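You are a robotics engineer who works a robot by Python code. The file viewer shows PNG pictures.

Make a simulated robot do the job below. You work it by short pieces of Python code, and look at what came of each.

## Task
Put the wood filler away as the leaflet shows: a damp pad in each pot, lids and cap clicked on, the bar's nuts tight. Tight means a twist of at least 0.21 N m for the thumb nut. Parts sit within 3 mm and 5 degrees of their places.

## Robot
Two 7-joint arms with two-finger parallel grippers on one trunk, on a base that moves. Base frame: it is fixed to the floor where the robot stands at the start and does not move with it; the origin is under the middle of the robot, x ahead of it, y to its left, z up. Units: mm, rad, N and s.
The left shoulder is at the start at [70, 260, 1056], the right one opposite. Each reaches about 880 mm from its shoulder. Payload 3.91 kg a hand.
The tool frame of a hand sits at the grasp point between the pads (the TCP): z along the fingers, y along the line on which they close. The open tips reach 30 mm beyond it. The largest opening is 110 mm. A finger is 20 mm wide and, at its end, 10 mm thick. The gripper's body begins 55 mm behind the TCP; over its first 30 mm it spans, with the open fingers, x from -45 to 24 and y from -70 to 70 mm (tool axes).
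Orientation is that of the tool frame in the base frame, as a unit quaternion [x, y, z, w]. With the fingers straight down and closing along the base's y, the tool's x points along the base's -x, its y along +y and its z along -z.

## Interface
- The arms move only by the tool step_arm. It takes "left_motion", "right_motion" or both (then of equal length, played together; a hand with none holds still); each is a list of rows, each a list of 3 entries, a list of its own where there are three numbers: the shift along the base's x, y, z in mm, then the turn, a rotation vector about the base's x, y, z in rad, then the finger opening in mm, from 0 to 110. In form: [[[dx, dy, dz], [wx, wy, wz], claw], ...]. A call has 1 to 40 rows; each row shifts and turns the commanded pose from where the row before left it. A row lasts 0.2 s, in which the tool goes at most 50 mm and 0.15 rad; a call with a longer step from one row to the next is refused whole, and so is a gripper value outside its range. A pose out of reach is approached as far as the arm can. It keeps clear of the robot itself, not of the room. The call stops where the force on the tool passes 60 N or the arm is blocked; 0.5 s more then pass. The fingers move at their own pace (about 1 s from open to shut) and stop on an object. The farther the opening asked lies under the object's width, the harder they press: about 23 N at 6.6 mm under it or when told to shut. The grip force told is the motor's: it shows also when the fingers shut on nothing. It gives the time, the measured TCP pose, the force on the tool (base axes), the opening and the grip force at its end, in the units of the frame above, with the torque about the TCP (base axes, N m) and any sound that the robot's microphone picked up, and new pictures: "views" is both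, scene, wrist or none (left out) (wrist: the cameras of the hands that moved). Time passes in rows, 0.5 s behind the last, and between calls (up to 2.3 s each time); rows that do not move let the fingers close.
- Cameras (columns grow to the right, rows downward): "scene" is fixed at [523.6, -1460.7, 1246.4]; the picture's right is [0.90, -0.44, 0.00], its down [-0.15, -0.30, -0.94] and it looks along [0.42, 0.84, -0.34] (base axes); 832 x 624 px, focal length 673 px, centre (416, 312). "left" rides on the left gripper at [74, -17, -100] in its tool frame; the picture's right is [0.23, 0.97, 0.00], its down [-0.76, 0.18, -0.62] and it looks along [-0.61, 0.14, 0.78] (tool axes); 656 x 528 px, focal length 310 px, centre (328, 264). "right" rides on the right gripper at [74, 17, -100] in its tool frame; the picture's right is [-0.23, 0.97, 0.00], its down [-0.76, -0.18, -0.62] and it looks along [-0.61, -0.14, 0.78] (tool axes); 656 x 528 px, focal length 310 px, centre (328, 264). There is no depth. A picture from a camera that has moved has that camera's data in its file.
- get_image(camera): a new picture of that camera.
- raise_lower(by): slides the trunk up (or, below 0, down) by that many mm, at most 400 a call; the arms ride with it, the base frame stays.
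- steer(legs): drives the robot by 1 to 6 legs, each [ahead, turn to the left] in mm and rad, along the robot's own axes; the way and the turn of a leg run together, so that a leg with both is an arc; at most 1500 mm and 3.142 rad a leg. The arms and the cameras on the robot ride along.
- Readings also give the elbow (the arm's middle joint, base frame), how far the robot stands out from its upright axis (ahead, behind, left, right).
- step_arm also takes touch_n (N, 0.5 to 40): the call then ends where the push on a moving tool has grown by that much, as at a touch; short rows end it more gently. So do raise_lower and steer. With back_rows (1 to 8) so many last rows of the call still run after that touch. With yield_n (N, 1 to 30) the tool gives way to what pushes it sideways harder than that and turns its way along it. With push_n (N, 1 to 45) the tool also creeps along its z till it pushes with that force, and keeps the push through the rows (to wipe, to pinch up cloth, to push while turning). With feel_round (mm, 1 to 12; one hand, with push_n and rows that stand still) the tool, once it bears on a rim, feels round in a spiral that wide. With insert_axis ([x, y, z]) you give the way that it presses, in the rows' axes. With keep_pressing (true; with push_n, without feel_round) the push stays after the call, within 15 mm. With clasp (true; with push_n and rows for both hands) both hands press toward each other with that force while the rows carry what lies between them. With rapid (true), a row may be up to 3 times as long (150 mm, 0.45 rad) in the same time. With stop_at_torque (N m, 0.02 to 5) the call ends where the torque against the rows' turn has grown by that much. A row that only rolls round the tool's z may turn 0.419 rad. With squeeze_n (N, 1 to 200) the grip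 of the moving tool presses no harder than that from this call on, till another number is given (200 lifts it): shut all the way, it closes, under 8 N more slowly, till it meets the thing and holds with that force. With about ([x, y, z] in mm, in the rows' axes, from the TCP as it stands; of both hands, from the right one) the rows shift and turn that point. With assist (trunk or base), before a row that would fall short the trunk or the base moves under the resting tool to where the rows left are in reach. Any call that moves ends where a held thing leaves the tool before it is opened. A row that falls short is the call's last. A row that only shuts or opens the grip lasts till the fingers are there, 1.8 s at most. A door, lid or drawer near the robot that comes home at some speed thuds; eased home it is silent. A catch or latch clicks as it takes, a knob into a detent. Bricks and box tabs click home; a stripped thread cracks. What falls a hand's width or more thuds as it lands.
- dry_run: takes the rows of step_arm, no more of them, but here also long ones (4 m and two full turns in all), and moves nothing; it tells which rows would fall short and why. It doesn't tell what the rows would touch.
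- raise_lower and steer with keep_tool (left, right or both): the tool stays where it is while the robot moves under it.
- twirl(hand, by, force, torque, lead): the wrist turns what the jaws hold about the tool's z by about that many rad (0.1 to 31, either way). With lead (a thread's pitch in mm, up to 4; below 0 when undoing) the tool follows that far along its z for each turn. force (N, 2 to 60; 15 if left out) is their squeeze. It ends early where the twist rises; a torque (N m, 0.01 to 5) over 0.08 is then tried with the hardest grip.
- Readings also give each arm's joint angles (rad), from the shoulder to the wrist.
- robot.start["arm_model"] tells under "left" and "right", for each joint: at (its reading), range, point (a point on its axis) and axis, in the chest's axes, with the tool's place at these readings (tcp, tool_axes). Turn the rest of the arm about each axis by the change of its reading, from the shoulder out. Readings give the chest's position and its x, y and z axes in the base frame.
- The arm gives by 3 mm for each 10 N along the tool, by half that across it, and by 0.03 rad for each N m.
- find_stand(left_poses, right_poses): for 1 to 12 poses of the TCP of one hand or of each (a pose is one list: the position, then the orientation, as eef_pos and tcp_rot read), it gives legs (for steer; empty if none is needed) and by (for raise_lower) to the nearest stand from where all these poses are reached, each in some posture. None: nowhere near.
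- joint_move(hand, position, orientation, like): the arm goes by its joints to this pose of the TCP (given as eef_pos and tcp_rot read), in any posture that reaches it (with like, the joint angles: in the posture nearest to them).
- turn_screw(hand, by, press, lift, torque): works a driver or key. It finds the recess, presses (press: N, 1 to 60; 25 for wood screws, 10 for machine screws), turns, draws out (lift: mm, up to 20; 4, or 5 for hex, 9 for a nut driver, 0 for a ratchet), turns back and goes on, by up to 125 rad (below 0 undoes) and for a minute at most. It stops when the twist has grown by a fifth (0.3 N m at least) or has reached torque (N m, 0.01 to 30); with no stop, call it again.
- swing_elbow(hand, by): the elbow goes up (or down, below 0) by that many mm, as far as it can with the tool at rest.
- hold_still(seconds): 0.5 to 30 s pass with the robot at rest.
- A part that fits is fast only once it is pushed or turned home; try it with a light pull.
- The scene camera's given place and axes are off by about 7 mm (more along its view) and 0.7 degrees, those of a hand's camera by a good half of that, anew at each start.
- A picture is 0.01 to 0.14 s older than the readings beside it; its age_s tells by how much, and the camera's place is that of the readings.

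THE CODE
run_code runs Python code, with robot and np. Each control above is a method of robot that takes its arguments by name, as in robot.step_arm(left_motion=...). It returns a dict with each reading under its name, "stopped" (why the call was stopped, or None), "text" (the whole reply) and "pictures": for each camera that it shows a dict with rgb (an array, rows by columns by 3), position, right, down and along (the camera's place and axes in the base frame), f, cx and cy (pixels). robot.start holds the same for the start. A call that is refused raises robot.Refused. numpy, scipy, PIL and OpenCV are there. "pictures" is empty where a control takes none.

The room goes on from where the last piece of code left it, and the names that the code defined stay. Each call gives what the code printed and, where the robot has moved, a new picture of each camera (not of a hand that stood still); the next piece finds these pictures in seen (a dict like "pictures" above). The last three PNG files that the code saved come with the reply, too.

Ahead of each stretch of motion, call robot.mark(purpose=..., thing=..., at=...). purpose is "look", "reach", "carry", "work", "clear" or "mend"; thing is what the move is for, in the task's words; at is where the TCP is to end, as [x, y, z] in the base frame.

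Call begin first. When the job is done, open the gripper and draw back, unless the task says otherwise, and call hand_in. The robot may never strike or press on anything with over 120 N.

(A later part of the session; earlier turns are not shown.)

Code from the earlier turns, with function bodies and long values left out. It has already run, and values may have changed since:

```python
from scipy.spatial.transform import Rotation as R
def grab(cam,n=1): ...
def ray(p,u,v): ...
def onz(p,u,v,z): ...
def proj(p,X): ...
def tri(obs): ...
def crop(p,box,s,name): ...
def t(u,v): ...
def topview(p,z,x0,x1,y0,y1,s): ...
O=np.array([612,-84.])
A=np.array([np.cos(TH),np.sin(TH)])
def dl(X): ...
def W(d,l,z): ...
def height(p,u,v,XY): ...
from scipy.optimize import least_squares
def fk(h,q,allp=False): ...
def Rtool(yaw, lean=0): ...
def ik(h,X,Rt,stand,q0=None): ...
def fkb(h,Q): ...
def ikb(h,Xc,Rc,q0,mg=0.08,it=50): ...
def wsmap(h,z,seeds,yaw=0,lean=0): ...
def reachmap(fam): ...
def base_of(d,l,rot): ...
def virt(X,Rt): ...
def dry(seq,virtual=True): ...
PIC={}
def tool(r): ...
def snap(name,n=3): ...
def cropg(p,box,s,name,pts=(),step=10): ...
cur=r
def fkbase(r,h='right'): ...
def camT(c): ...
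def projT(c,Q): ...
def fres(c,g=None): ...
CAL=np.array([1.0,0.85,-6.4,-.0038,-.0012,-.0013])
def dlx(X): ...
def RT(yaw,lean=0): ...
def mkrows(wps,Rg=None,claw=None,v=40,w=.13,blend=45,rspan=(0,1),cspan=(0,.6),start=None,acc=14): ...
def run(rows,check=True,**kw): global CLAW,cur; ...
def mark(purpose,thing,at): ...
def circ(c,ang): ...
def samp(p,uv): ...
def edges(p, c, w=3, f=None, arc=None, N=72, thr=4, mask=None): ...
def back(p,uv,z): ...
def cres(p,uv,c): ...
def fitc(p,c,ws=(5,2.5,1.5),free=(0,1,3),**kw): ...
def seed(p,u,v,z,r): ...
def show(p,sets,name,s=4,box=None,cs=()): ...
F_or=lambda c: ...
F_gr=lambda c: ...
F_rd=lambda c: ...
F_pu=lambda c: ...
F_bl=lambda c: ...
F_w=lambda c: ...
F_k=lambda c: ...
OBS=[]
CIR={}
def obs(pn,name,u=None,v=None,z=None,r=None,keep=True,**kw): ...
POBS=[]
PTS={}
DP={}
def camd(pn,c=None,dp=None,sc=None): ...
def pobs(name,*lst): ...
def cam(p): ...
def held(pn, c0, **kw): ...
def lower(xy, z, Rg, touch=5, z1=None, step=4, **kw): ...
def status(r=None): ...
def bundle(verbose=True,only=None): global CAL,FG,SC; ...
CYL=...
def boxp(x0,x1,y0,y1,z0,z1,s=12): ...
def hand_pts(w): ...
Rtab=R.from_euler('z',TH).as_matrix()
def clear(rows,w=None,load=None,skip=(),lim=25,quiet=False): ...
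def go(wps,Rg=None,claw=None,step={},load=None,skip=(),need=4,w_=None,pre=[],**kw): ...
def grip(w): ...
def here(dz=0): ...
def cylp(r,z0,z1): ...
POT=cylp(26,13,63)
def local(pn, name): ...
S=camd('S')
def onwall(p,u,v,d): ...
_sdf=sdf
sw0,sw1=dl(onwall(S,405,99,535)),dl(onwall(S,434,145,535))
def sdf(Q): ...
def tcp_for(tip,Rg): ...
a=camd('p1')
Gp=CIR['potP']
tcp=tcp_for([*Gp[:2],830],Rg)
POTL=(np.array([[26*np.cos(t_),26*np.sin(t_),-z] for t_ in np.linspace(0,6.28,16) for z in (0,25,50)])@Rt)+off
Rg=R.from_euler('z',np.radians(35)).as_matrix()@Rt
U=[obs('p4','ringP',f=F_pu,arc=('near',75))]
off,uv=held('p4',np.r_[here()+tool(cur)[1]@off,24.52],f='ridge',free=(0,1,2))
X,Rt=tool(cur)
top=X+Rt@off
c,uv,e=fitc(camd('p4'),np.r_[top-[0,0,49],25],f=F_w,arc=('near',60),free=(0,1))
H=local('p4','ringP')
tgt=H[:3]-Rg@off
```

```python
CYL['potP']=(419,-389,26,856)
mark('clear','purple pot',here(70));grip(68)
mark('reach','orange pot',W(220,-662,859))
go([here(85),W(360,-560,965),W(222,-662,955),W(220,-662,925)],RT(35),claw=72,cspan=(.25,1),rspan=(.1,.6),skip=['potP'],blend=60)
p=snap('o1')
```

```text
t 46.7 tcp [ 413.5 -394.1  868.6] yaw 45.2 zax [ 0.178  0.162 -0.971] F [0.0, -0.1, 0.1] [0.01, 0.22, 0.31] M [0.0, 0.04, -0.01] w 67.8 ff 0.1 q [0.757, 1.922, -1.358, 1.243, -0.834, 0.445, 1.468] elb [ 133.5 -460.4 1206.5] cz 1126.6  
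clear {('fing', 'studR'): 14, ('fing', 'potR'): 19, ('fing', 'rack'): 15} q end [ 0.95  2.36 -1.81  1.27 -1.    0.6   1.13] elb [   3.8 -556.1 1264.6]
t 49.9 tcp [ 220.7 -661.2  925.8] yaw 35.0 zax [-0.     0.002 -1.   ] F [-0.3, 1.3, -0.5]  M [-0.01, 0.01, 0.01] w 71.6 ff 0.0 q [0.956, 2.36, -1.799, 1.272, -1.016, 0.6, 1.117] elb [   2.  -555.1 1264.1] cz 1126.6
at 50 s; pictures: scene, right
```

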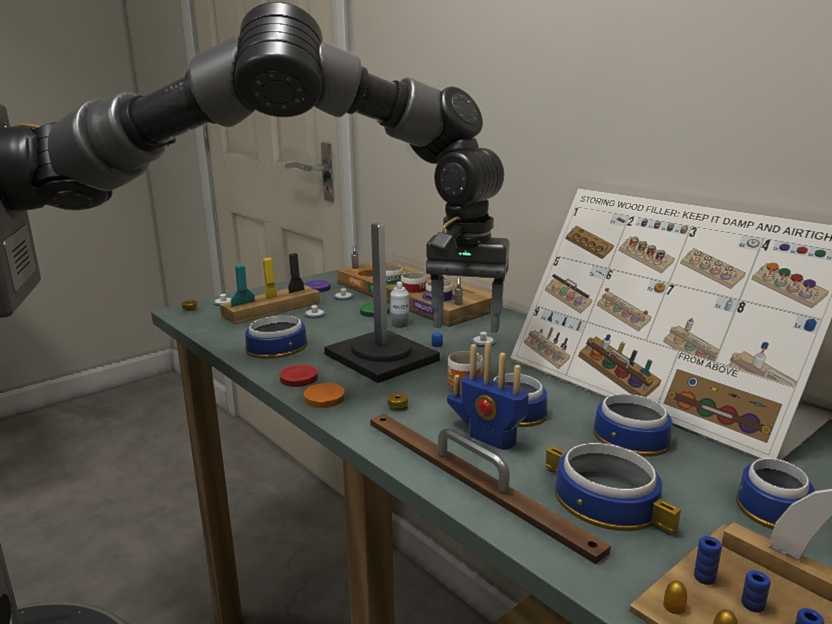

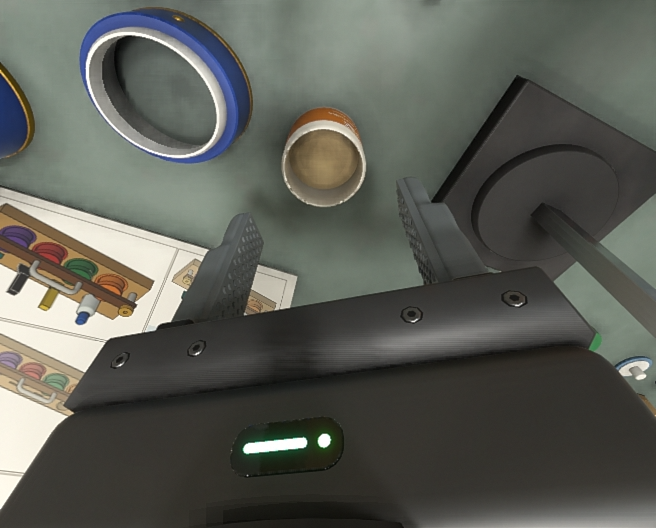

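```python
obs('o1','potO',324,167,846.2,24.5,f='ridge')
a=camd('o1');print('post base',dl(onz(a,541,207,825)),'ring2',dl(onz(a,157,97,846)))
Gp=CIR['potO'];Rg=RT(35)
mark('reach','orange pot',[*Gp[:2],859])
go([[*Gp[:2],895],[*Gp[:2],859]],Rg,v=25,skip=['potO'])
p=snap('o2');obs('o2','potO',f='ridge');grip(0);p=snap('o3')
off,uv=held('o3',np.r_[CIR['potO'][:3],24.52],f='ridge',free=(0,1,2));del CYL['potO']
H=CIR['ringO'];Rg=RT(45);tgt=(H[:3]-Rg@off)*[1,1,0]
mark('carry','orange pot',tgt+[0,0,869])
go([here(100),W(350,-560,975),W(360,-420,975),tgt+[0,0,960],tgt+[0,0,908]],Rg,load=POT,w_=52,blend=50,v=45)
p=snap('o4')
U=[obs('o4','ringO',f=F_or,arc=('near',75))]
off,uv=held('o4',np.r_[here()+tool(cur)[1]@off,24.52],f='ridge',free=(0,1,2))
show(camd('o4'),U+[uv],'a.png',4)
cropg(PIC['o1'],(0,180,300,420),5,'b.png',step=50)
```

```text
o1 potO [ 218.4 -663.3  846.2] r 24.63 n 70 e 0.17
post base [ 192.6 -499.3  825. ] ring2 [ 213.7 -761.2  846. ]
clear {('fing', 'ring2'): -5, ('cam', 'hand'): 12} q end [ 1.11  2.31 -1.94  1.25 -0.95  0.5   1.13] elb [   9.7 -568.9 1220.1]
Traceback (most recent call last):
  File "code34", line 6, in <module>
    go([[*Gp[:2],895],[*Gp[:2],859]],Rg,v=25,skip=['potO'])
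    ~~^^^^^^^^^^^^^^^^^^^^^^^^^^^^^^^^^^^^^^^^^^^^^^^^^^^^^
  File "code26", line 84, in go
    if clear(rows,w=w_,load=load,skip=skip)<need: raise RuntimeError('too near')
                                                  ^^^^^^^^^^^^^^^^^^^^^^^^^^^^^^
RuntimeError: too near
at 50 s; pictures: none, as the robot has not moved
```

```python
a=camd('o1')
for uv,z in [((253,100),798),((245,130),815),((225,152),830),((195,163),830),((240,60),798),((226,110),846)]: print(dl(onz(a,*uv,z)))
CYL['ring2']=(214,-762,48,846);CYL['post']=(195,-496,17,1022)
rows=mkrows([[*Gp[:2],895],[*Gp[:2],859]],RT(35),v=25);clear(rows,skip=['potO'])
```

```text
[ 208.4 -719.2  798. ]
[ 223.7 -717.8  815. ]
[ 236.7 -724.9  830. ]
[ 251.3 -742.   830. ]
[ 189.  -732.1  798. ]
[ 206.5 -725.7  846. ]
clear {('fing', 'ring2'): 10, ('cam', 'hand'): 12} q end [ 1.11  2.31 -1.94  1.25 -0.95  0.5   1.13] elb [   9.7 -568.9 1220.1]
at 50 s; pictures: none, as the robot has not moved
```

```python
Rg=RT(35)
mark('reach','orange pot',[*Gp[:2],860])
go([[*Gp[:2],895],[*Gp[:2],860]],Rg,v=25,skip=['potO'])
p=snap('o2');obs('o2','potO',f='ridge');grip(0);p=snap('o3')
off,uv=held('o3',np.r_[CIR['potO'][:3],24.52],f='ridge',free=(0,1,2));del CYL['potO']
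H=CIR['ringO'];Rg=RT(45);tgt=(H[:3]-Rg@off)*[1,1,0]
mark('carry','orange pot',tgt+[0,0,869])
go([here(100),W(350,-560,975),W(360,-420,975),tgt+[0,0,960],tgt+[0,0,908]],Rg,load=POT,w_=52,blend=50,v=45)
p=snap('o4')
U=[obs('o4','ringO',f=F_or,arc=('near',75))]
off,uv=held('o4',np.r_[here()+tool(cur)[1]@off,24.52],f='ridge',free=(0,1,2))
show(camd('o4'),U+[uv],'a.png',4)
cropg(PIC['o1'],(0,180,300,420),5,'b.png',step=50)
```

```text
clear {('fing', 'ring2'): 10, ('cam', 'hand'): 13} q end [ 1.11  2.31 -1.94  1.26 -0.95  0.5   1.13] elb [   9.6 -568.7 1220.8]
t 51.2 tcp [ 218.4 -664.   859. ] yaw 35.0 zax [-0.     0.002 -1.   ] F [-0.1, 0.5, -0.4]  M [-0.02, 0.0, 0.01] w 71.6 ff 0.1 q [1.11, 2.311, -1.943, 1.255, -0.953, 0.506, 1.129] elb [  10.1 -571.8 1218.8] cz 1126.6  
o2 potO [ 218.1 -663.4  846.2] r 24.51 n 67 e 0.26
t 53.1 tcp [ 218.3 -664.3  859.4] yaw 34.9 zax [ 0.001  0.004 -1.   ] F [0.2, -0.5, -0.4] [0.01, 0.1, -0.16] M [0.0, -0.02, 0.02] w 50.6 ff 23.2 q [1.108, 2.311, -1.941, 1.253, -0.955, 0.508, 1.127] elb [  10.1 -571.8 1218.8] cz 1126.6  
held [ 0.21 -0.47 12.59] r 24.52 e 0.24 n 50
clear {('fing', 'studL'): 22, ('fing', 'ring2'): 17, ('cam', 'hand'): 19, ('load', 'studL'): 23, ('load', 'potG'): 23, ('load', 'ring2'): 24, ('load', 'rack'): 17} q end [-0.76  2.06  0.06  1.08 -1.03  0.65  1.81] elb [ 195.3 -259.8 1235.7]
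t 57.2 tcp [ 421.8 -160.9  909.4] yaw 44.7 zax [ 0.006 -0.    -1.   ] F [-0.3, 0.7, -1.3]  M [-0.02, -0.03, -0.01] w 50.6 ff 23.2 q [-0.742, 2.068, 0.037, 1.1, -1.011, 0.649, 1.843] elb [ 192.5 -261.  1241. ] cz 1127.0  
o4 ringO [ 423.1 -163.   828.7] r 33.77 n 27 e 0.13
held [ 0.43 -0.33 12.09] r 24.52 e 0.29 n 63
at 57 s; pictures: scene, right, a.png, b.png
```

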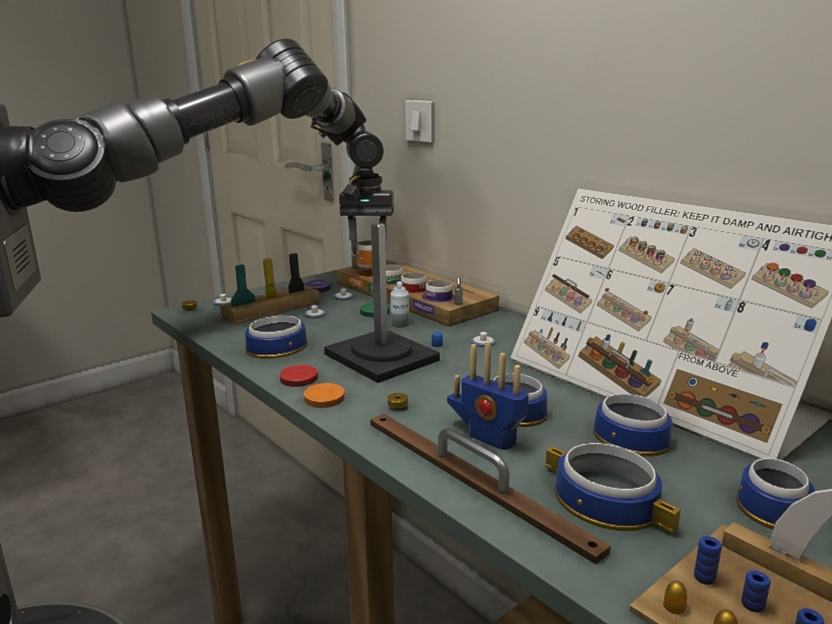

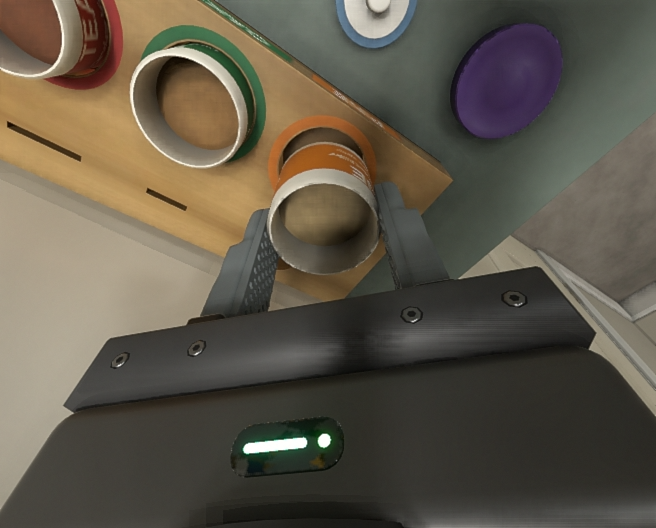

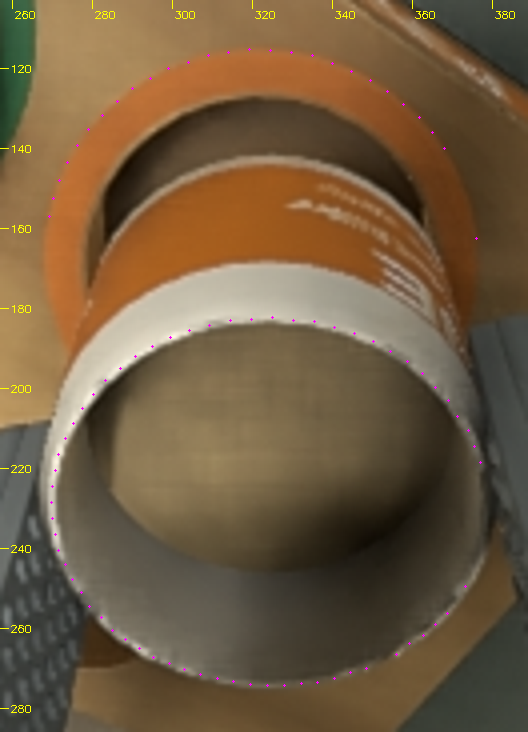

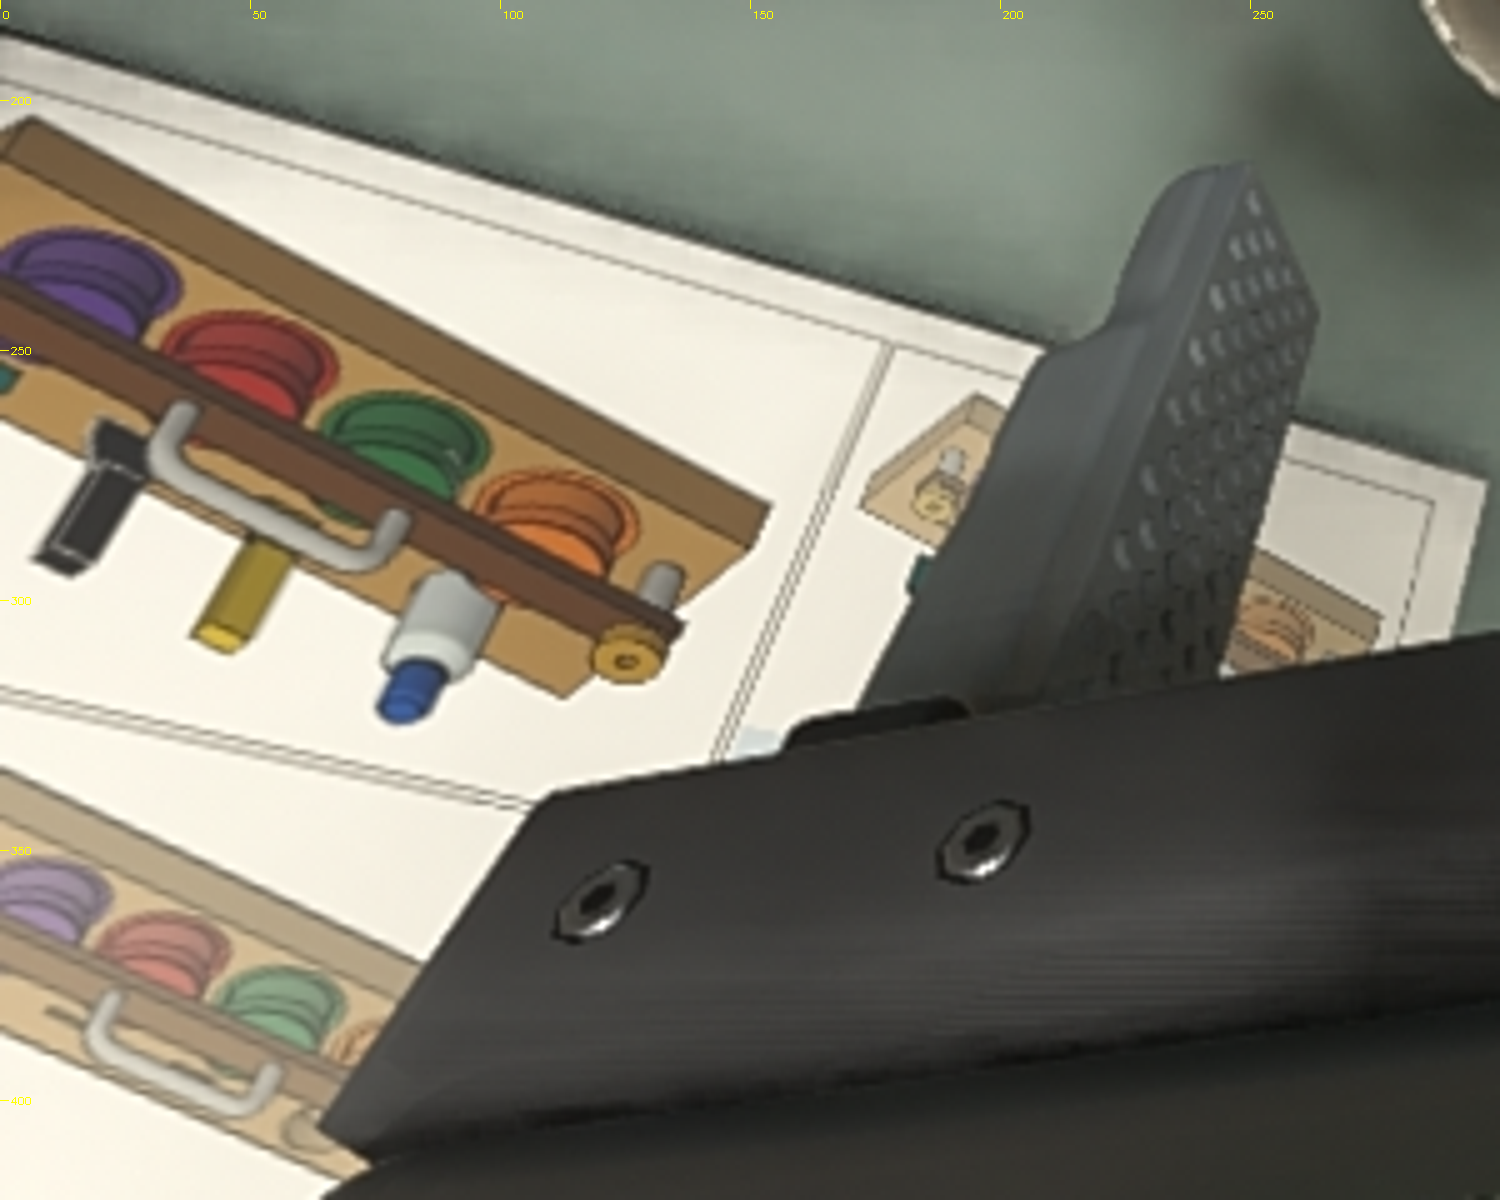

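```python
def locate(pn,sd=(.8,.8,.9,.002,.002,.002)):
    ob=[(n,uv) for p_,n,uv in OBS if p_==pn];po=[(n,uv) for p_,n,uv in POBS if p_==pn and n in PTS]
    def f(dp):
        p=camd(pn,dp=dp)
        return np.concatenate([dp/np.array(sd)]+[cres(p,uv,CIR[n])/(.25*np.sqrt(max(len(uv),5)/5)) for n,uv in ob]+[(proj(p,PTS[n])-uv)/.6 for n,uv in po])
    s=least_squares(f,np.zeros(6),x_scale=np.array(sd));DP[pn]=s.x;print('locate',pn,np.round(np.r_[Rtab.T@s.x[:3],s.x[3:]*1e3],1),'cost %.1f'%s.cost);return s.x
obs('o4','ringG',f=F_gr,arc=('near',80));obs('o4','lidP',f=F_pu,arc=('far',100));obs('o4','pad3',f=F_bl,arc=('far',100))
dp=locate('o4')
H=CIR['ringO'];tgt=H[:3]-Rg@off-dp[:3];print(dl(tgt))
lower(tgt,866-dp[2],Rg,touch=5,z1=898)
p=snap('o5')
```

```text
o4 ringG [ 422.4 -238.7  828.7] r 33.58 n 33 e 0.07
o4 lidP [328.2 -92.9 806.9] r 29.62 n 41 e 0.14
o4 pad3 [ 336.  -182.3  800.4] r 21.64 n 17 e 0.05
locate o4 [-0.9 -0.8 -1.4 -0.5 -0.3 -1.2] cost 5.5
[ 422.6 -162.8  842.2]
t 60.2 tcp [ 422.2 -164.5  869. ] yaw 45.2 zax [-0.003 -0.003 -1.   ] F [-0.3, 2.0, -0.6]  M [0.03, 0.0, 0.0] w 50.6 ff 23.0 q [-0.85, 2.035, 0.082, 1.091, -0.934, 0.627, 1.866] elb [ 199.3 -256.3 1219.2] cz 1126.9 STOP stopped in row 11 (right hand): the force on the tool changed by as much as was asked; the commanded pose now lies on the row's line, as far along as the tool g
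at 60 s; pictures: scene, right
```

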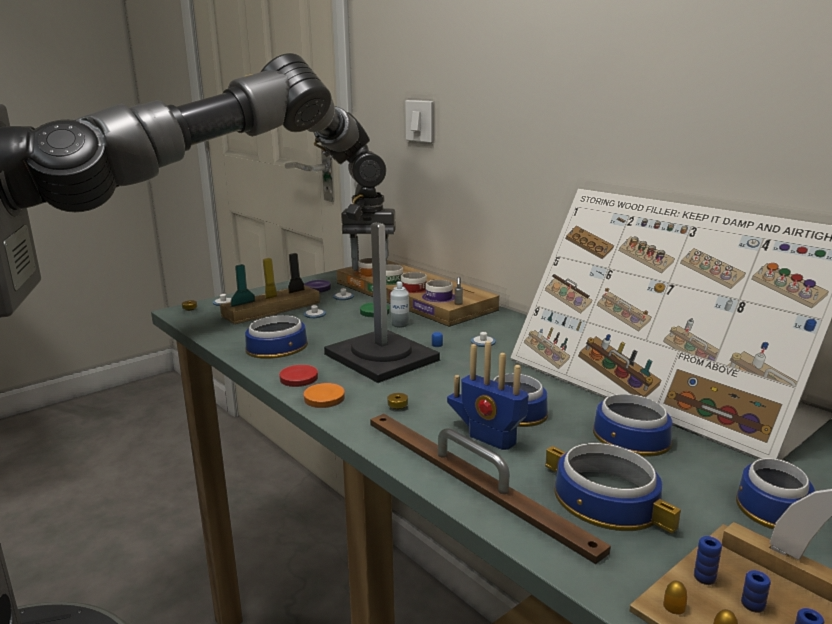

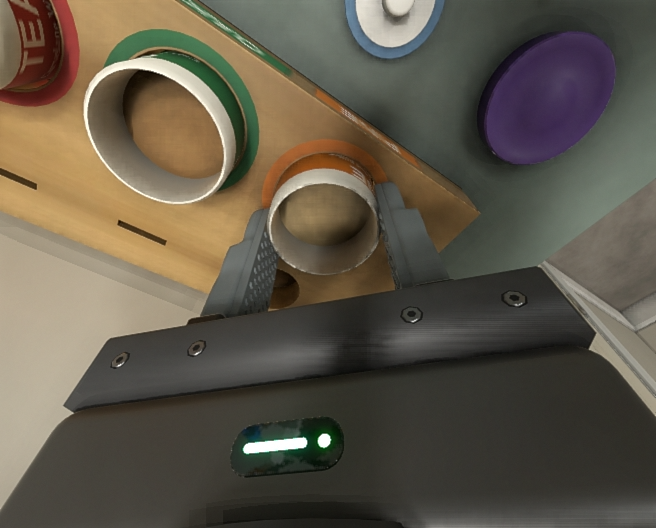

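```python
CYL['potO']=(421.6,-164,26,856)
cp,cm=camT(CAL)
for uv in [(445,169.3),(455,167.3),(462,171.5),(478,192.3),(496,192.5),(517,217),(540,237)]:
    d=cm@np.array([(uv[0]-328)/310.3,(uv[1]-264)/310.3,1]);q=cp+d*(9.7-cp[0])/d[0];print(np.round([q[1]-55,30-q[2]],1),end=' ')
print()
obs('o5','ringG',f=F_gr,arc=('near',80));obs('o5','lidP',f=F_pu,arc=('far',100));obs('o5','pad3',f=F_bl,arc=('far',100));obs('o5','ringO',f=F_or,arc=('near',60));locate('o5')
a=camd('o5')
c,uv1,e=fitc(a,np.r_[CIR['ringG'][:2],856.3,24.5],f='ridge',free=(0,1,2));print('rim',dl(c[:3]),e)
for z in (826,830,834):
    c2,uv2,e=fitc(a,np.r_[c[:2],z,23.7],f=lambda c:c[...,0]-1.3*c[...,2],arc=('far',70),free=(2,),ws=(5,3,2));print('filler',c2[2],e)
a=camd('g2');c3,uv3,e=fitc(a,seed(a,473,21,812.8,6),f=F_w,arc=('far',100),ws=(3,2));print('knob',dl(c3[:3]),c3[3],e)
c4,uv4,e=fitc(a,np.r_[CIR['pad1'][:2],801.5,17],f=F_w,arc=('far',100),ws=(3,2));print('disc',dl(c4[:3]),c4[3],e)
show(camd('o5'),[uv1,uv2],'a.png',6);show(a,[uv3,uv4],'b.png',8)
obs('r5','lidG',f=F_gr,arc=('far',100));obs('r5','ringP',f=F_pu);obs('r5','pad3',f=F_bl,arc=('far',100));obs('r4','lidG',f=F_gr,arc=('far',100));obs('r4','pad3',f=F_bl,arc=('far',100));obs('p4','lidG',f=F_gr,arc=('far',100));obs('p4','pad3',f=F_bl,arc=('far',100))
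bundle()
```

```text
[ 3.4 -1.1] [ 7.8 -0.9] [9.  4.7] [ 8.4 25. ] [13.9 27.9] [13.2 46. ] [14.2 58.3] 
o5 ringG [ 421.5 -239.5  828.7] r 33.48 n 33 e 0.08
o5 lidP [327.6 -94.3 806.9] r 29.50 n 41 e 0.14
o5 pad3 [ 335.3 -183.3  800.4] r 21.56 n 17 e 0.07
o5 ringO [ 422.1 -164.2  828.7] r 33.54 n 16 e 0.09
locate o5 [-0.2  0.1 -0.6  0.8  0.2 -1.3] cost 3.8
rim [ 421.3 -238.7  855.3] 0.10999866378199688
filler 831.8676430201863 0.1852965780585882
filler 831.8676387309226 0.18530107983776634
filler 831.8676389520356 0.1853009683469852
knob [129.1 -44.5 812.8] 5.637833499240203 0.15073220628306286
disc [129.  -44.4 801.5] 16.982129458713544 0.06578638249433107
r5 lidG [ 325.6 -302.5  807. ] r 29.43 n 25 e 0.23
r5 ringP [ 419.9 -388.8  828.6] r 33.63 n 72 e 0.08
r5 pad3 [ 334.9 -181.2  800.4] r 21.58 n 37 e 0.14
r4 lidG [ 324.4 -303.3  807. ] r 29.26 n 24 e 0.13
r4 pad3 [ 333.7 -182.7  800.4] r 21.49 n 41 e 0.09
p4 lidG [ 325.3 -303.5  807. ] r 29.17 n 41 e 0.13
p4 pad3 [ 334.6 -182.5  800.4] r 21.24 n 34 e 0.29
cost 88.8 CAL [ 1.0312  1.6456 -6.3985 -0.0003 -0.0018  0.0028] SC [1.831 1.694 0.796 0.005 0.009 0.001]
  hB [ 491.4 -162.2  828.8] r 17.82 sd [0.4 0.4 0.7 0.1]
  lidG [ 325.7 -303.   806.8] r 29.24 sd [0.3 0.3 0.7 0.1]
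  lidP [327.6 -94.1 806.9] r 29.41 sd [0.3 0.3 0.7 0.1]
  pad1 [129.4 -44.4 800.7] r 21.37 sd [0.4 0.4 0.7 0.2]
  pad3 [ 335.2 -182.9  800.8] r 21.46 sd [0.3 0.3 0.7 0.1]
  potG [223.2 -54.5 846.1] r 24.47 sd [0.3 0.3 0.8 0.1]
  potO [ 218.3 -663.4  846.1] r 24.58 sd [0.5 0.4 0.8 0.1]
  potP [ 454.9 -535.9  846.1] r 24.49 sd [0.6 0.3 0.8 0.1]
  potR [ 212.1 -355.8  846.1] r 24.58 sd [0.4 0.3 0.8 0.1]
  ringG [ 420.8 -239.1  829. ] r 33.26 sd [0.3 0.3 0.7 0.1]
  ringO [ 421.6 -164.   828.9] r 33.51 sd [0.3 0.3 0.7 0.1]
  ringP [ 419.3 -389.   828.9] r 33.42 sd [0.3 0.3 0.7 0.1]
  ringR [ 420.  -314.   828.9] r 33.34 sd [0.3 0.3 0.7 0.1]
  knob1 [129.3 -44.2 812.8] sd [0.6 0.6 1.4]
  knob3 [ 335.  -183.4  813.1] sd [0.3 0.3 0.8]
  rackFLbot [382.6 -91.3 796.5] sd [1.1 0.6 1.5]
  standBL [ 273.4 -121.1  828.9] sd [4.3 0.8 8.6]
  studLtip [ 419.6 -108.5  881.3] sd [1.3 0.5 1.2]
  tabFL [  0.1   9.9 791.9] sd [1.4 2.3 2.4]
{'a0': [0.3, 0.2, 0.1, 0.2, -0.4, 2.0], 'g1': [-0.2, 0.2, 0.2, -0.4, -2.1, -0.3], 'g2': [0.0, -0.3, 0.2, 1.1, 0.9, -1.0], 'g4': [0.0, -0.0, -0.2, 0.1, -0.3, 0.7], 'g5': [-0.1, 0.6, 0.7, -0.5, 0.4, -0.1], 'o1': [0.0, 0.0, -0.2, 0.0, 0.1, -0.0], 'o2': [-0.0, -0.0, 0.4, 0.2, -0.2, 0.0], 'o4': [-0.8, -0.8, -0.9, -0.8, -0.1, -0.5], 'o5': [-0.3, 0.1, -0.2, 0.6, 0.3, -0.9], 'p1': [0.1, 0.2, -0.3, -0.1, 0.2, -0.4], 'p2': [-0.0, 0.4, 0.7, 0.1, -0.2, 0.0], 'p4': [0.2, -0.1, 0.4, -0.3, 0.9, -0.8], 'r0': [-0.2, 0.1, -0.0, 0.1, 0.4, 0.8], 'r1': [0.2, 0.1, -0.4, -0.5, 0.4, -0.2], 'r2': [-0.5, -0.5, 0.0, 0.1, -0.2, 0.0], 'r4': [1.1, 0.4, 0.1, 0.6, -0.7, -0.1], 'r5': [0.0, -0.5, -0.6, -0.1, -0.5, -0.3]}
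at 60 s; pictures: a.png, b.png
```

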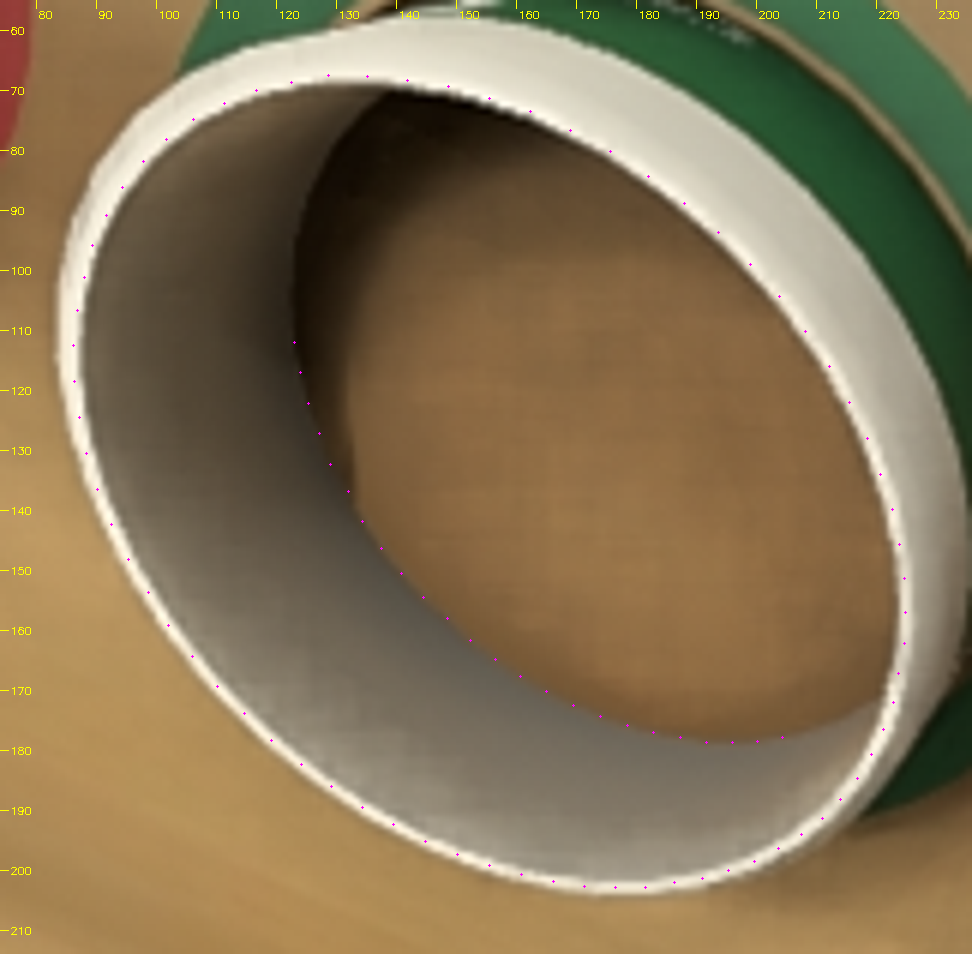

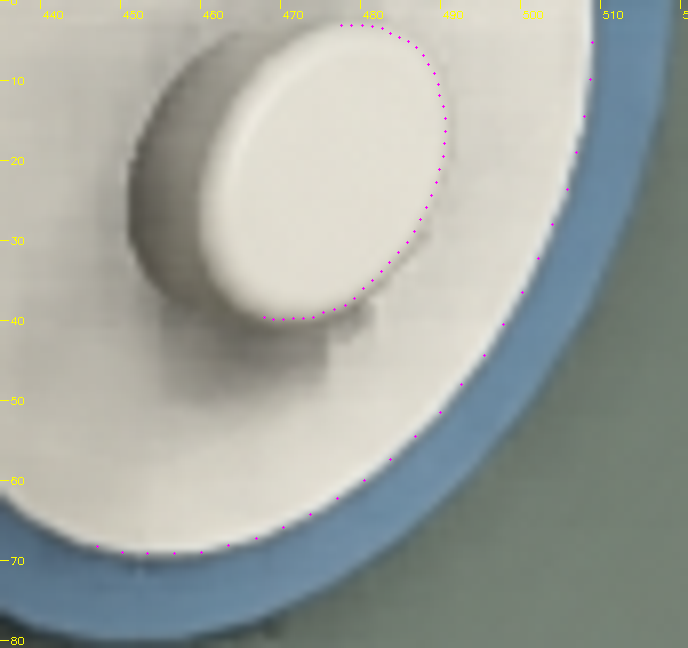

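```python
def hand_pts(w):
    f=[boxp(-10,10,sg*w/2,sg*(w/2+10),5,31,7) for sg in(1,-1)]+[boxp(-10,10,sg*w/2,sg*(w/2+15),-45,5) for sg in(1,-1)]+[boxp(-13,13,sg*w/2,sg*(w/2+20),-55,-45) for sg in(1,-1)]
    return {'fing':np.concatenate(f),'body':np.r_[boxp(-25,25,-73,73,-105,-55),boxp(-48,-25,-60,60,-105,-62)],'cam':boxp(55,97,-5,42,-130,-85)}
PAD=cylp(21.5,33,39)
def up(X,z): return np.array([X[0],X[1],z])
def pad_off(pn):
    X,Rt=tool(cur);return held(pn,np.r_[up(X,X[2]-34.7),21.45],f=F_bl,arc=('near',70),free=(0,1),ws=(6,3,1.5))
Gp=CIR['pad1'];Rg=RT(65)
mark('clear','orange pot',here(70));grip(68)
mark('reach','damp pad',up(Gp,835.5))
go([here(75),W(300,-70,950),up(Gp,930),up(Gp,835.5)],Rg,claw=28,cspan=(.2,1),rspan=(.1,.7),skip=['potO'])
p=snap('d1');grip(0);p=snap('d2')
cropg(p,(240,110,420,300),5,'a.png',step=20)
```

```text
t 61.0 tcp [ 421.4 -165.2  869.2] yaw 45.2 zax [-0.002 -0.001 -1.   ] F [0.0, -0.4, 0.8] [-0.08, 0.29, -0.13] M [-0.01, -0.01, 0.01] w 67.5 ff 0.1 q [-0.845, 2.032, 0.08, 1.094, -0.934, 0.623, 1.866] elb [ 201.4 -260.6 1216.7] cz 1127.0  
clear {('fing', 'studL'): 24, ('fing', 'potG'): 17, ('fing', 'rack'): 17} q end [-0.85  2.15  0.35  2.19 -0.89  0.    2.52] elb [ 191.  -217.1 1248.6]
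t 64.1 tcp [129.5 -44.6 835. ] yaw 64.8 zax [-0.002 -0.005 -1.   ] F [-0.4, -0.5, 0.5]  M [-0.05, -0.03, -0.03] w 27.5 ff 0.0 q [-0.845, 2.162, 0.346, 2.185, -0.887, 0.009, 2.527] elb [ 189.3 -213.2 1251.1] cz 1127.0  
t 65.5 tcp [129.5 -44.8 835.3] yaw 64.8 zax [-0.002 -0.005 -1.   ] F [0.5, 0.1, 3.8] [-0.35, 0.09, 0.94] M [-0.06, -0.03, -0.01] w 10.7 ff 22.8 q [-0.843, 2.162, 0.346, 2.185, -0.887, 0.009, 2.525] elb [ 189.3 -213.2 1251.1] cz 1127.0
at 66 s; pictures: scene, right, a.png
```

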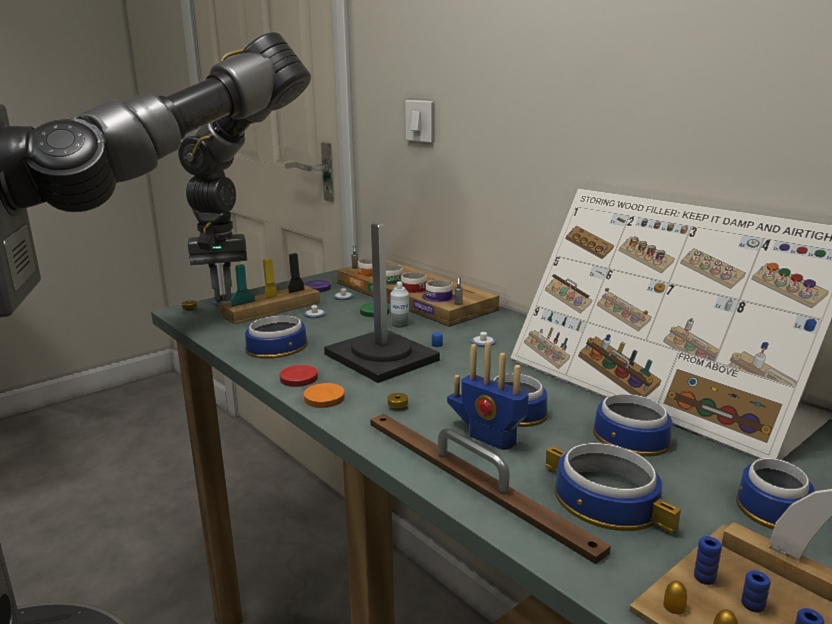

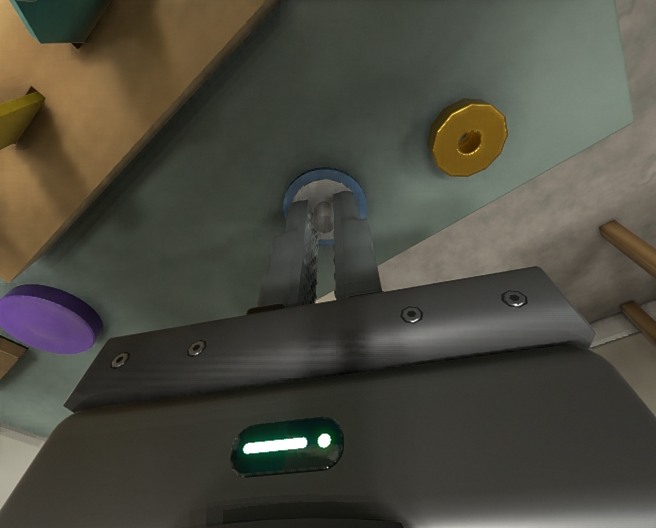

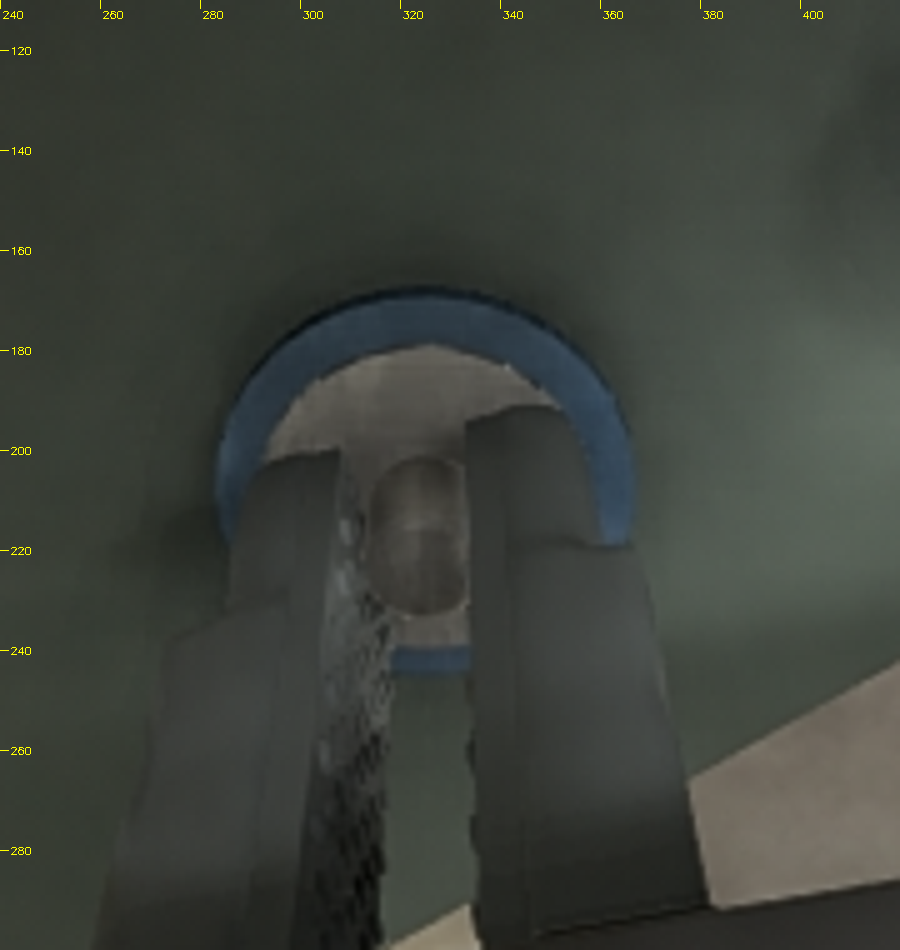

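```python
def pad_off(pn):
    X,Rt=tool(PIC[pn]['r']);dp=DP.get(pn,np.zeros(6))
    return held(pn,np.r_[up(X+dp[:3],X[2]+dp[2]-34),17.0],f=lambda c:c[...,0]-c[...,2],arc=('near',50),free=(0,1),ws=(5,3,1.5),thr=2)
off,uv=pad_off('d2')
H=CIR['ringO'];Rg=RT(45);tgt=(H[:3]-Rg@off)*[1,1,0]
mark('carry','damp pad',tgt+[0,0,871])
go([here(95),W(300,-80,945),tgt+[0,0,940],tgt+[0,0,910]],Rg,load=PAD,w_=12,rspan=(.2,.9))
p=snap('d3')
RING={'O':F_or,'G':F_gr,'R':F_rd,'P':F_pu}
def rackfix(pn,others=()):
    U=[];a=camd(pn)
    for k,fn in RING.items():
        c=CIR['ring'+k];uv=proj(a,c[:3]+Rt_near(a,c)*30)
        if 15<uv[0]<640 and 8<uv[1]<250 and not (262<uv[0]<395 and uv[1]>185):
            try: U.append(obs(pn,'ring'+k,f=fn,arc=('near',65),free=(0,1),ws=(4,2,1.5)))
            except Exception as e: print(k,'failed')
    for n,fn in others: U.append(obs(pn,n,f=fn,arc=('far',100)))
    return locate(pn),U
def Rt_near(a,c):
    v=np.r_[(a['position']-c[:3])[:2],0];return v/np.linalg.norm(v)
dp,U=rackfix('d3',[('lidP',F_pu),('pad3',F_bl)])
off,uv=pad_off('d3')
c,uv2,e=fitc(camd('d3'),np.r_[CIR['ringO'][:2],856,24.5],f='ridge',arc=('near',90),free=(0,1));print('rim',dl(c[:3]),e)
show(camd('d3'),U+[uv,uv2],'a.png',3)
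```

```text
held [ 0.03 -0.21 34.  ] r 17.00 e 0.13 n 21
clear {('fing', 'potO'): 23, ('load', 'potO'): 15} q end [-0.75  2.06  0.05  1.08 -1.02  0.66  1.82] elb [ 195.  -259.6 1238.2]
t 68.7 tcp [ 420.6 -162.4  909.7] yaw 45.1 zax [ 0.005  0.004 -1.   ] F [-0.6, -0.3, -0.7]  M [0.01, 0.04, -0.04] w 10.7 ff 22.9 q [-0.738, 2.066, 0.033, 1.096, -1.009, 0.653, 1.831] elb [ 194.6 -259.7 1240.2] cz 1127.0  
d3 ringO [ 420.8 -163.8  828.9] r 33.51 n 23 e 0.11
d3 ringG [ 419.8 -239.   829. ] r 33.26 n 27 e 0.11
d3 ringR [ 419.2 -314.1  828.9] r 33.34 n 14 e 0.12
d3 lidP [326.7 -93.5 806.9] r 29.52 n 41 e 0.15
d3 pad3 [ 334.2 -182.5  800.8] r 21.49 n 17 e 0.07
locate d3 [ 0.9 -0.2 -0.5 -0.2 -0.5  1.4] cost 3.8
held [ 0.1 -0.2 34. ] r 17.00 e 0.10 n 21
rim [ 421.2 -165.1  856. ] 0.2690683910036175
at 69 s; pictures: scene, right, a.png
```

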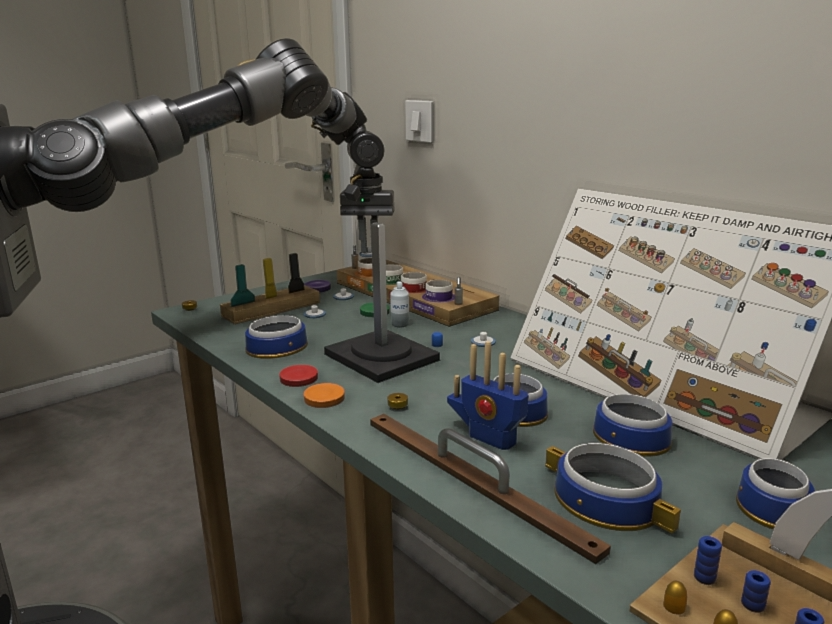

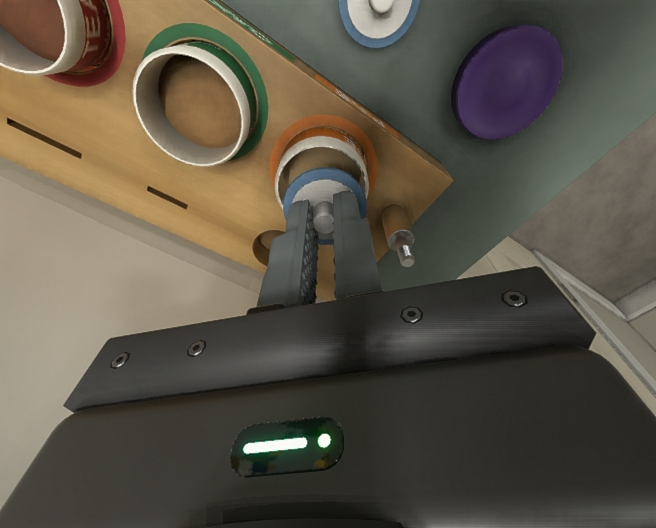

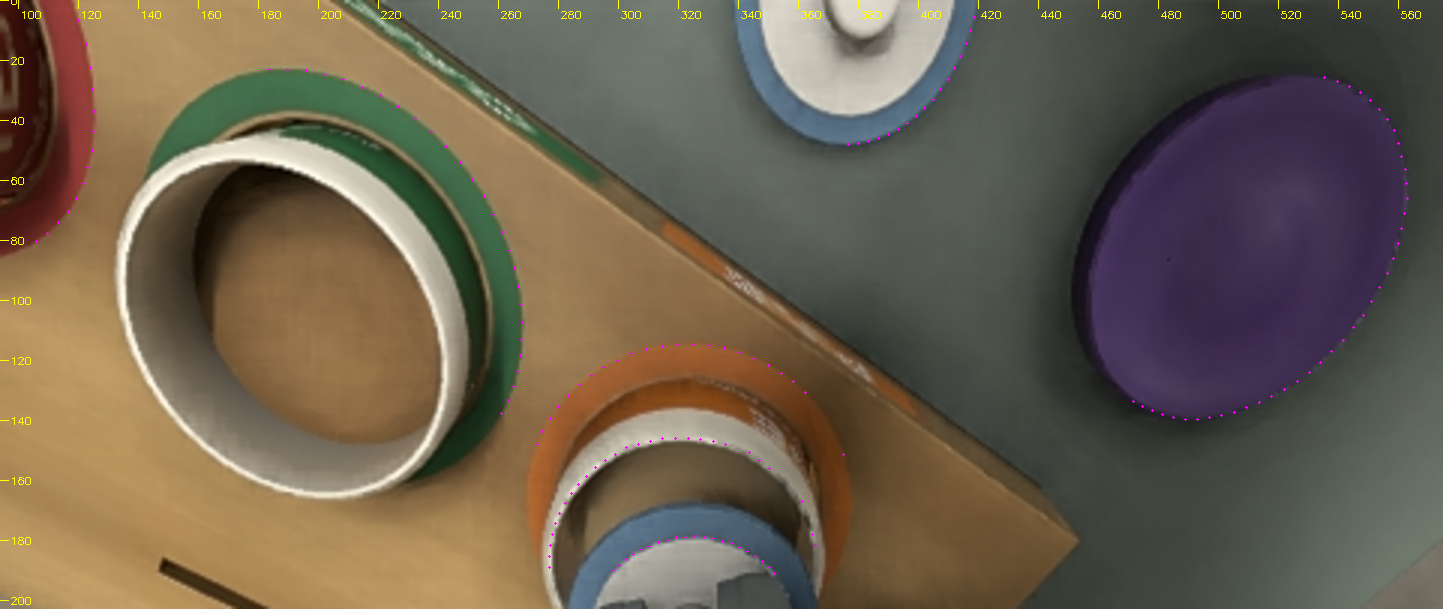

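```python
RIM={'O':c.copy()}
tgt=(c[:3]*.7+CIR['ringO'][:3]*.3)-Rg@off-dp[:3]
lower(tgt,867.5,Rg,touch=3,z1=898)
p=snap('d4')
```

```text
t 71.4 tcp [ 421.9 -165.   873. ] yaw 45.1 zax [-0.002 -0.007 -1.   ] F [0.3, 0.0, 0.6]  M [0.0, 0.01, 0.01] w 10.7 ff 22.7 q [-0.843, 2.042, 0.077, 1.086, -0.942, 0.634, 1.861] elb [ 199.1 -256.6 1218.6] cz 1126.9 STOP stopped in row 11 (right hand): the force on the tool changed by as much as was asked; the commanded pose now lies on the row's line, as far along as the tool g
at 71 s; pictures: scene, right
```

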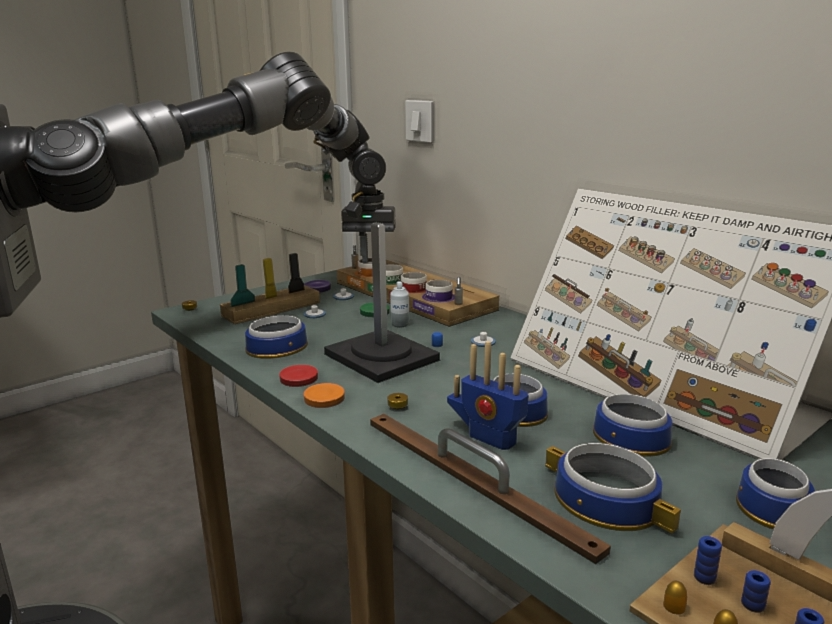

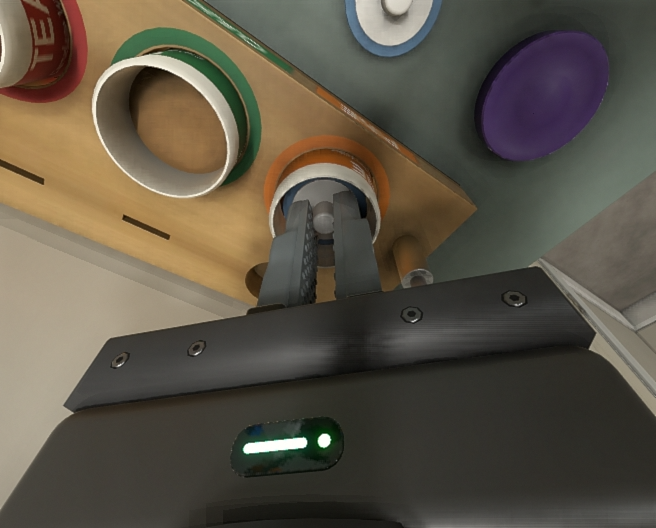

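```python
def padfetch(name,Gp,yaw,way,skip,tag):
    mark('clear','damp pad',here(45));grip(18)
    mark('reach','damp pad',up(Gp,835.5))
    go(way+[up(Gp,835.5)],RT(yaw),claw=28,cspan=(.3,1),rspan=(.25,.8),skip=skip,v=35,blend=30)
    snap(tag+'a')
def padcarry(k,way,tag,others=()):
    global off,dp,Rg,c
    grip(0);snap(tag+'b');off,uv=pad_off(tag+'b')
    H=CIR['ring'+k];Rg=RT(45);tgt=(H[:3]-Rg@off)*[1,1,0]
    mark('carry','damp pad',tgt+[0,0,872])
    go(way+[tgt+[0,0,925],tgt+[0,0,910]],Rg,load=PAD,w_=12,rspan=(.2,.9),v=35,blend=30)
    snap(tag+'c');dp,U=rackfix(tag+'c',others);off,uv=pad_off(tag+'c')
    c,uv2,e=fitc(camd(tag+'c'),np.r_[H[:2],856,24.5],f='ridge',arc=('near',90),free=(0,1));print('rim',dl(c[:3]),e);RIM[k]=c.copy()
    show(camd(tag+'c'),U+[uv,uv2],'a.png',3)
Gp=CIR['pad3']
padfetch('pad3',Gp,30,[here(45),up(Gp,915)],['potO'],'e')
padcarry('G',[here(85)],'e',[('lidP',F_pu)])
```

```text
t 72.2 tcp [ 422.2 -164.9  872.8] yaw 45.0 zax [-0.003 -0.003 -1.   ] F [-0.6, -0.2, 0.6] [-0.04, -0.15, 0.91] M [-0.01, 0.03, 0.02] w 17.6 ff 0.1 q [-0.846, 2.042, 0.079, 1.082, -0.942, 0.637, 1.862] elb [ 200.2 -256.1 1219.1] cz 1126.9  
clear {('fing', 'rack'): 20} q end [-0.4   1.78 -0.02  1.53 -1.15  0.21  2.22] elb [ 191.8 -352.3 1187.9]
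t 74.3 tcp [ 334.8 -181.8  834.3] yaw 30.1 zax [-0.002  0.002 -1.   ] F [0.4, -0.4, 0.3]  M [0.0, 0.0, 0.02] w 27.6 ff 0.0 q [-0.412, 1.817, -0.063, 1.543, -1.091, 0.239, 2.244] elb [ 191. -347. 1198.] cz 1127.8  
t 75.4 tcp [ 335.4 -181.4  838. ] yaw 30.1 zax [-0.002  0.002 -1.   ] F [0.7, -0.3, 0.5] [-0.11, 0.32, -0.14] M [-0.01, -0.02, 0.03] w 10.5 ff 23.4 q [-0.414, 1.819, -0.061, 1.545, -1.091, 0.239, 2.246] elb [ 191. -347. 1198.] cz 1127.8  
held [ 0.55 -0.2  34.  ] r 17.00 e 0.18 n 21
clear {('fing', 'potG'): 23, ('load', 'potG'): 15} q end [-0.5   1.97 -0.16  1.11 -1.07  0.61  1.68] elb [ 189.3 -313.9 1236.9]
t 77.4 tcp [ 420.2 -240.5  908.9] yaw 44.6 zax [ 0.005 -0.005 -1.   ] F [0.5, 0.2, 0.9]  M [0.0, 0.0, 0.02] w 10.5 ff 22.8 q [-0.482, 1.958, -0.166, 1.121, -1.084, 0.586, 1.682] elb [ 187.7 -318.3 1231.5] cz 1127.8  
ec ringO [ 421.3 -164.5  828.9] r 33.51 n 16 e 0.11
ec ringG [ 420.4 -239.6  829. ] r 33.26 n 27 e 0.08
ec ringR [ 419.6 -314.7  828.9] r 33.34 n 27 e 0.10
ec ringP [ 418.9 -389.7  828.9] r 33.42 n 15 e 0.04
ec lidP [327.5 -94.7 806.9] r 29.23 n 41 e 0.07
locate ec [ 0.4  0.5 -0.1  1.3  1.3  1.1] cost 3.3
held [ 0.56 -0.08 34.  ] r 17.00 e 0.11 n 21
rim [ 420.8 -238.   856. ] 0.23185025876366874
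at 77 s; pictures: scene, right, a.png
```

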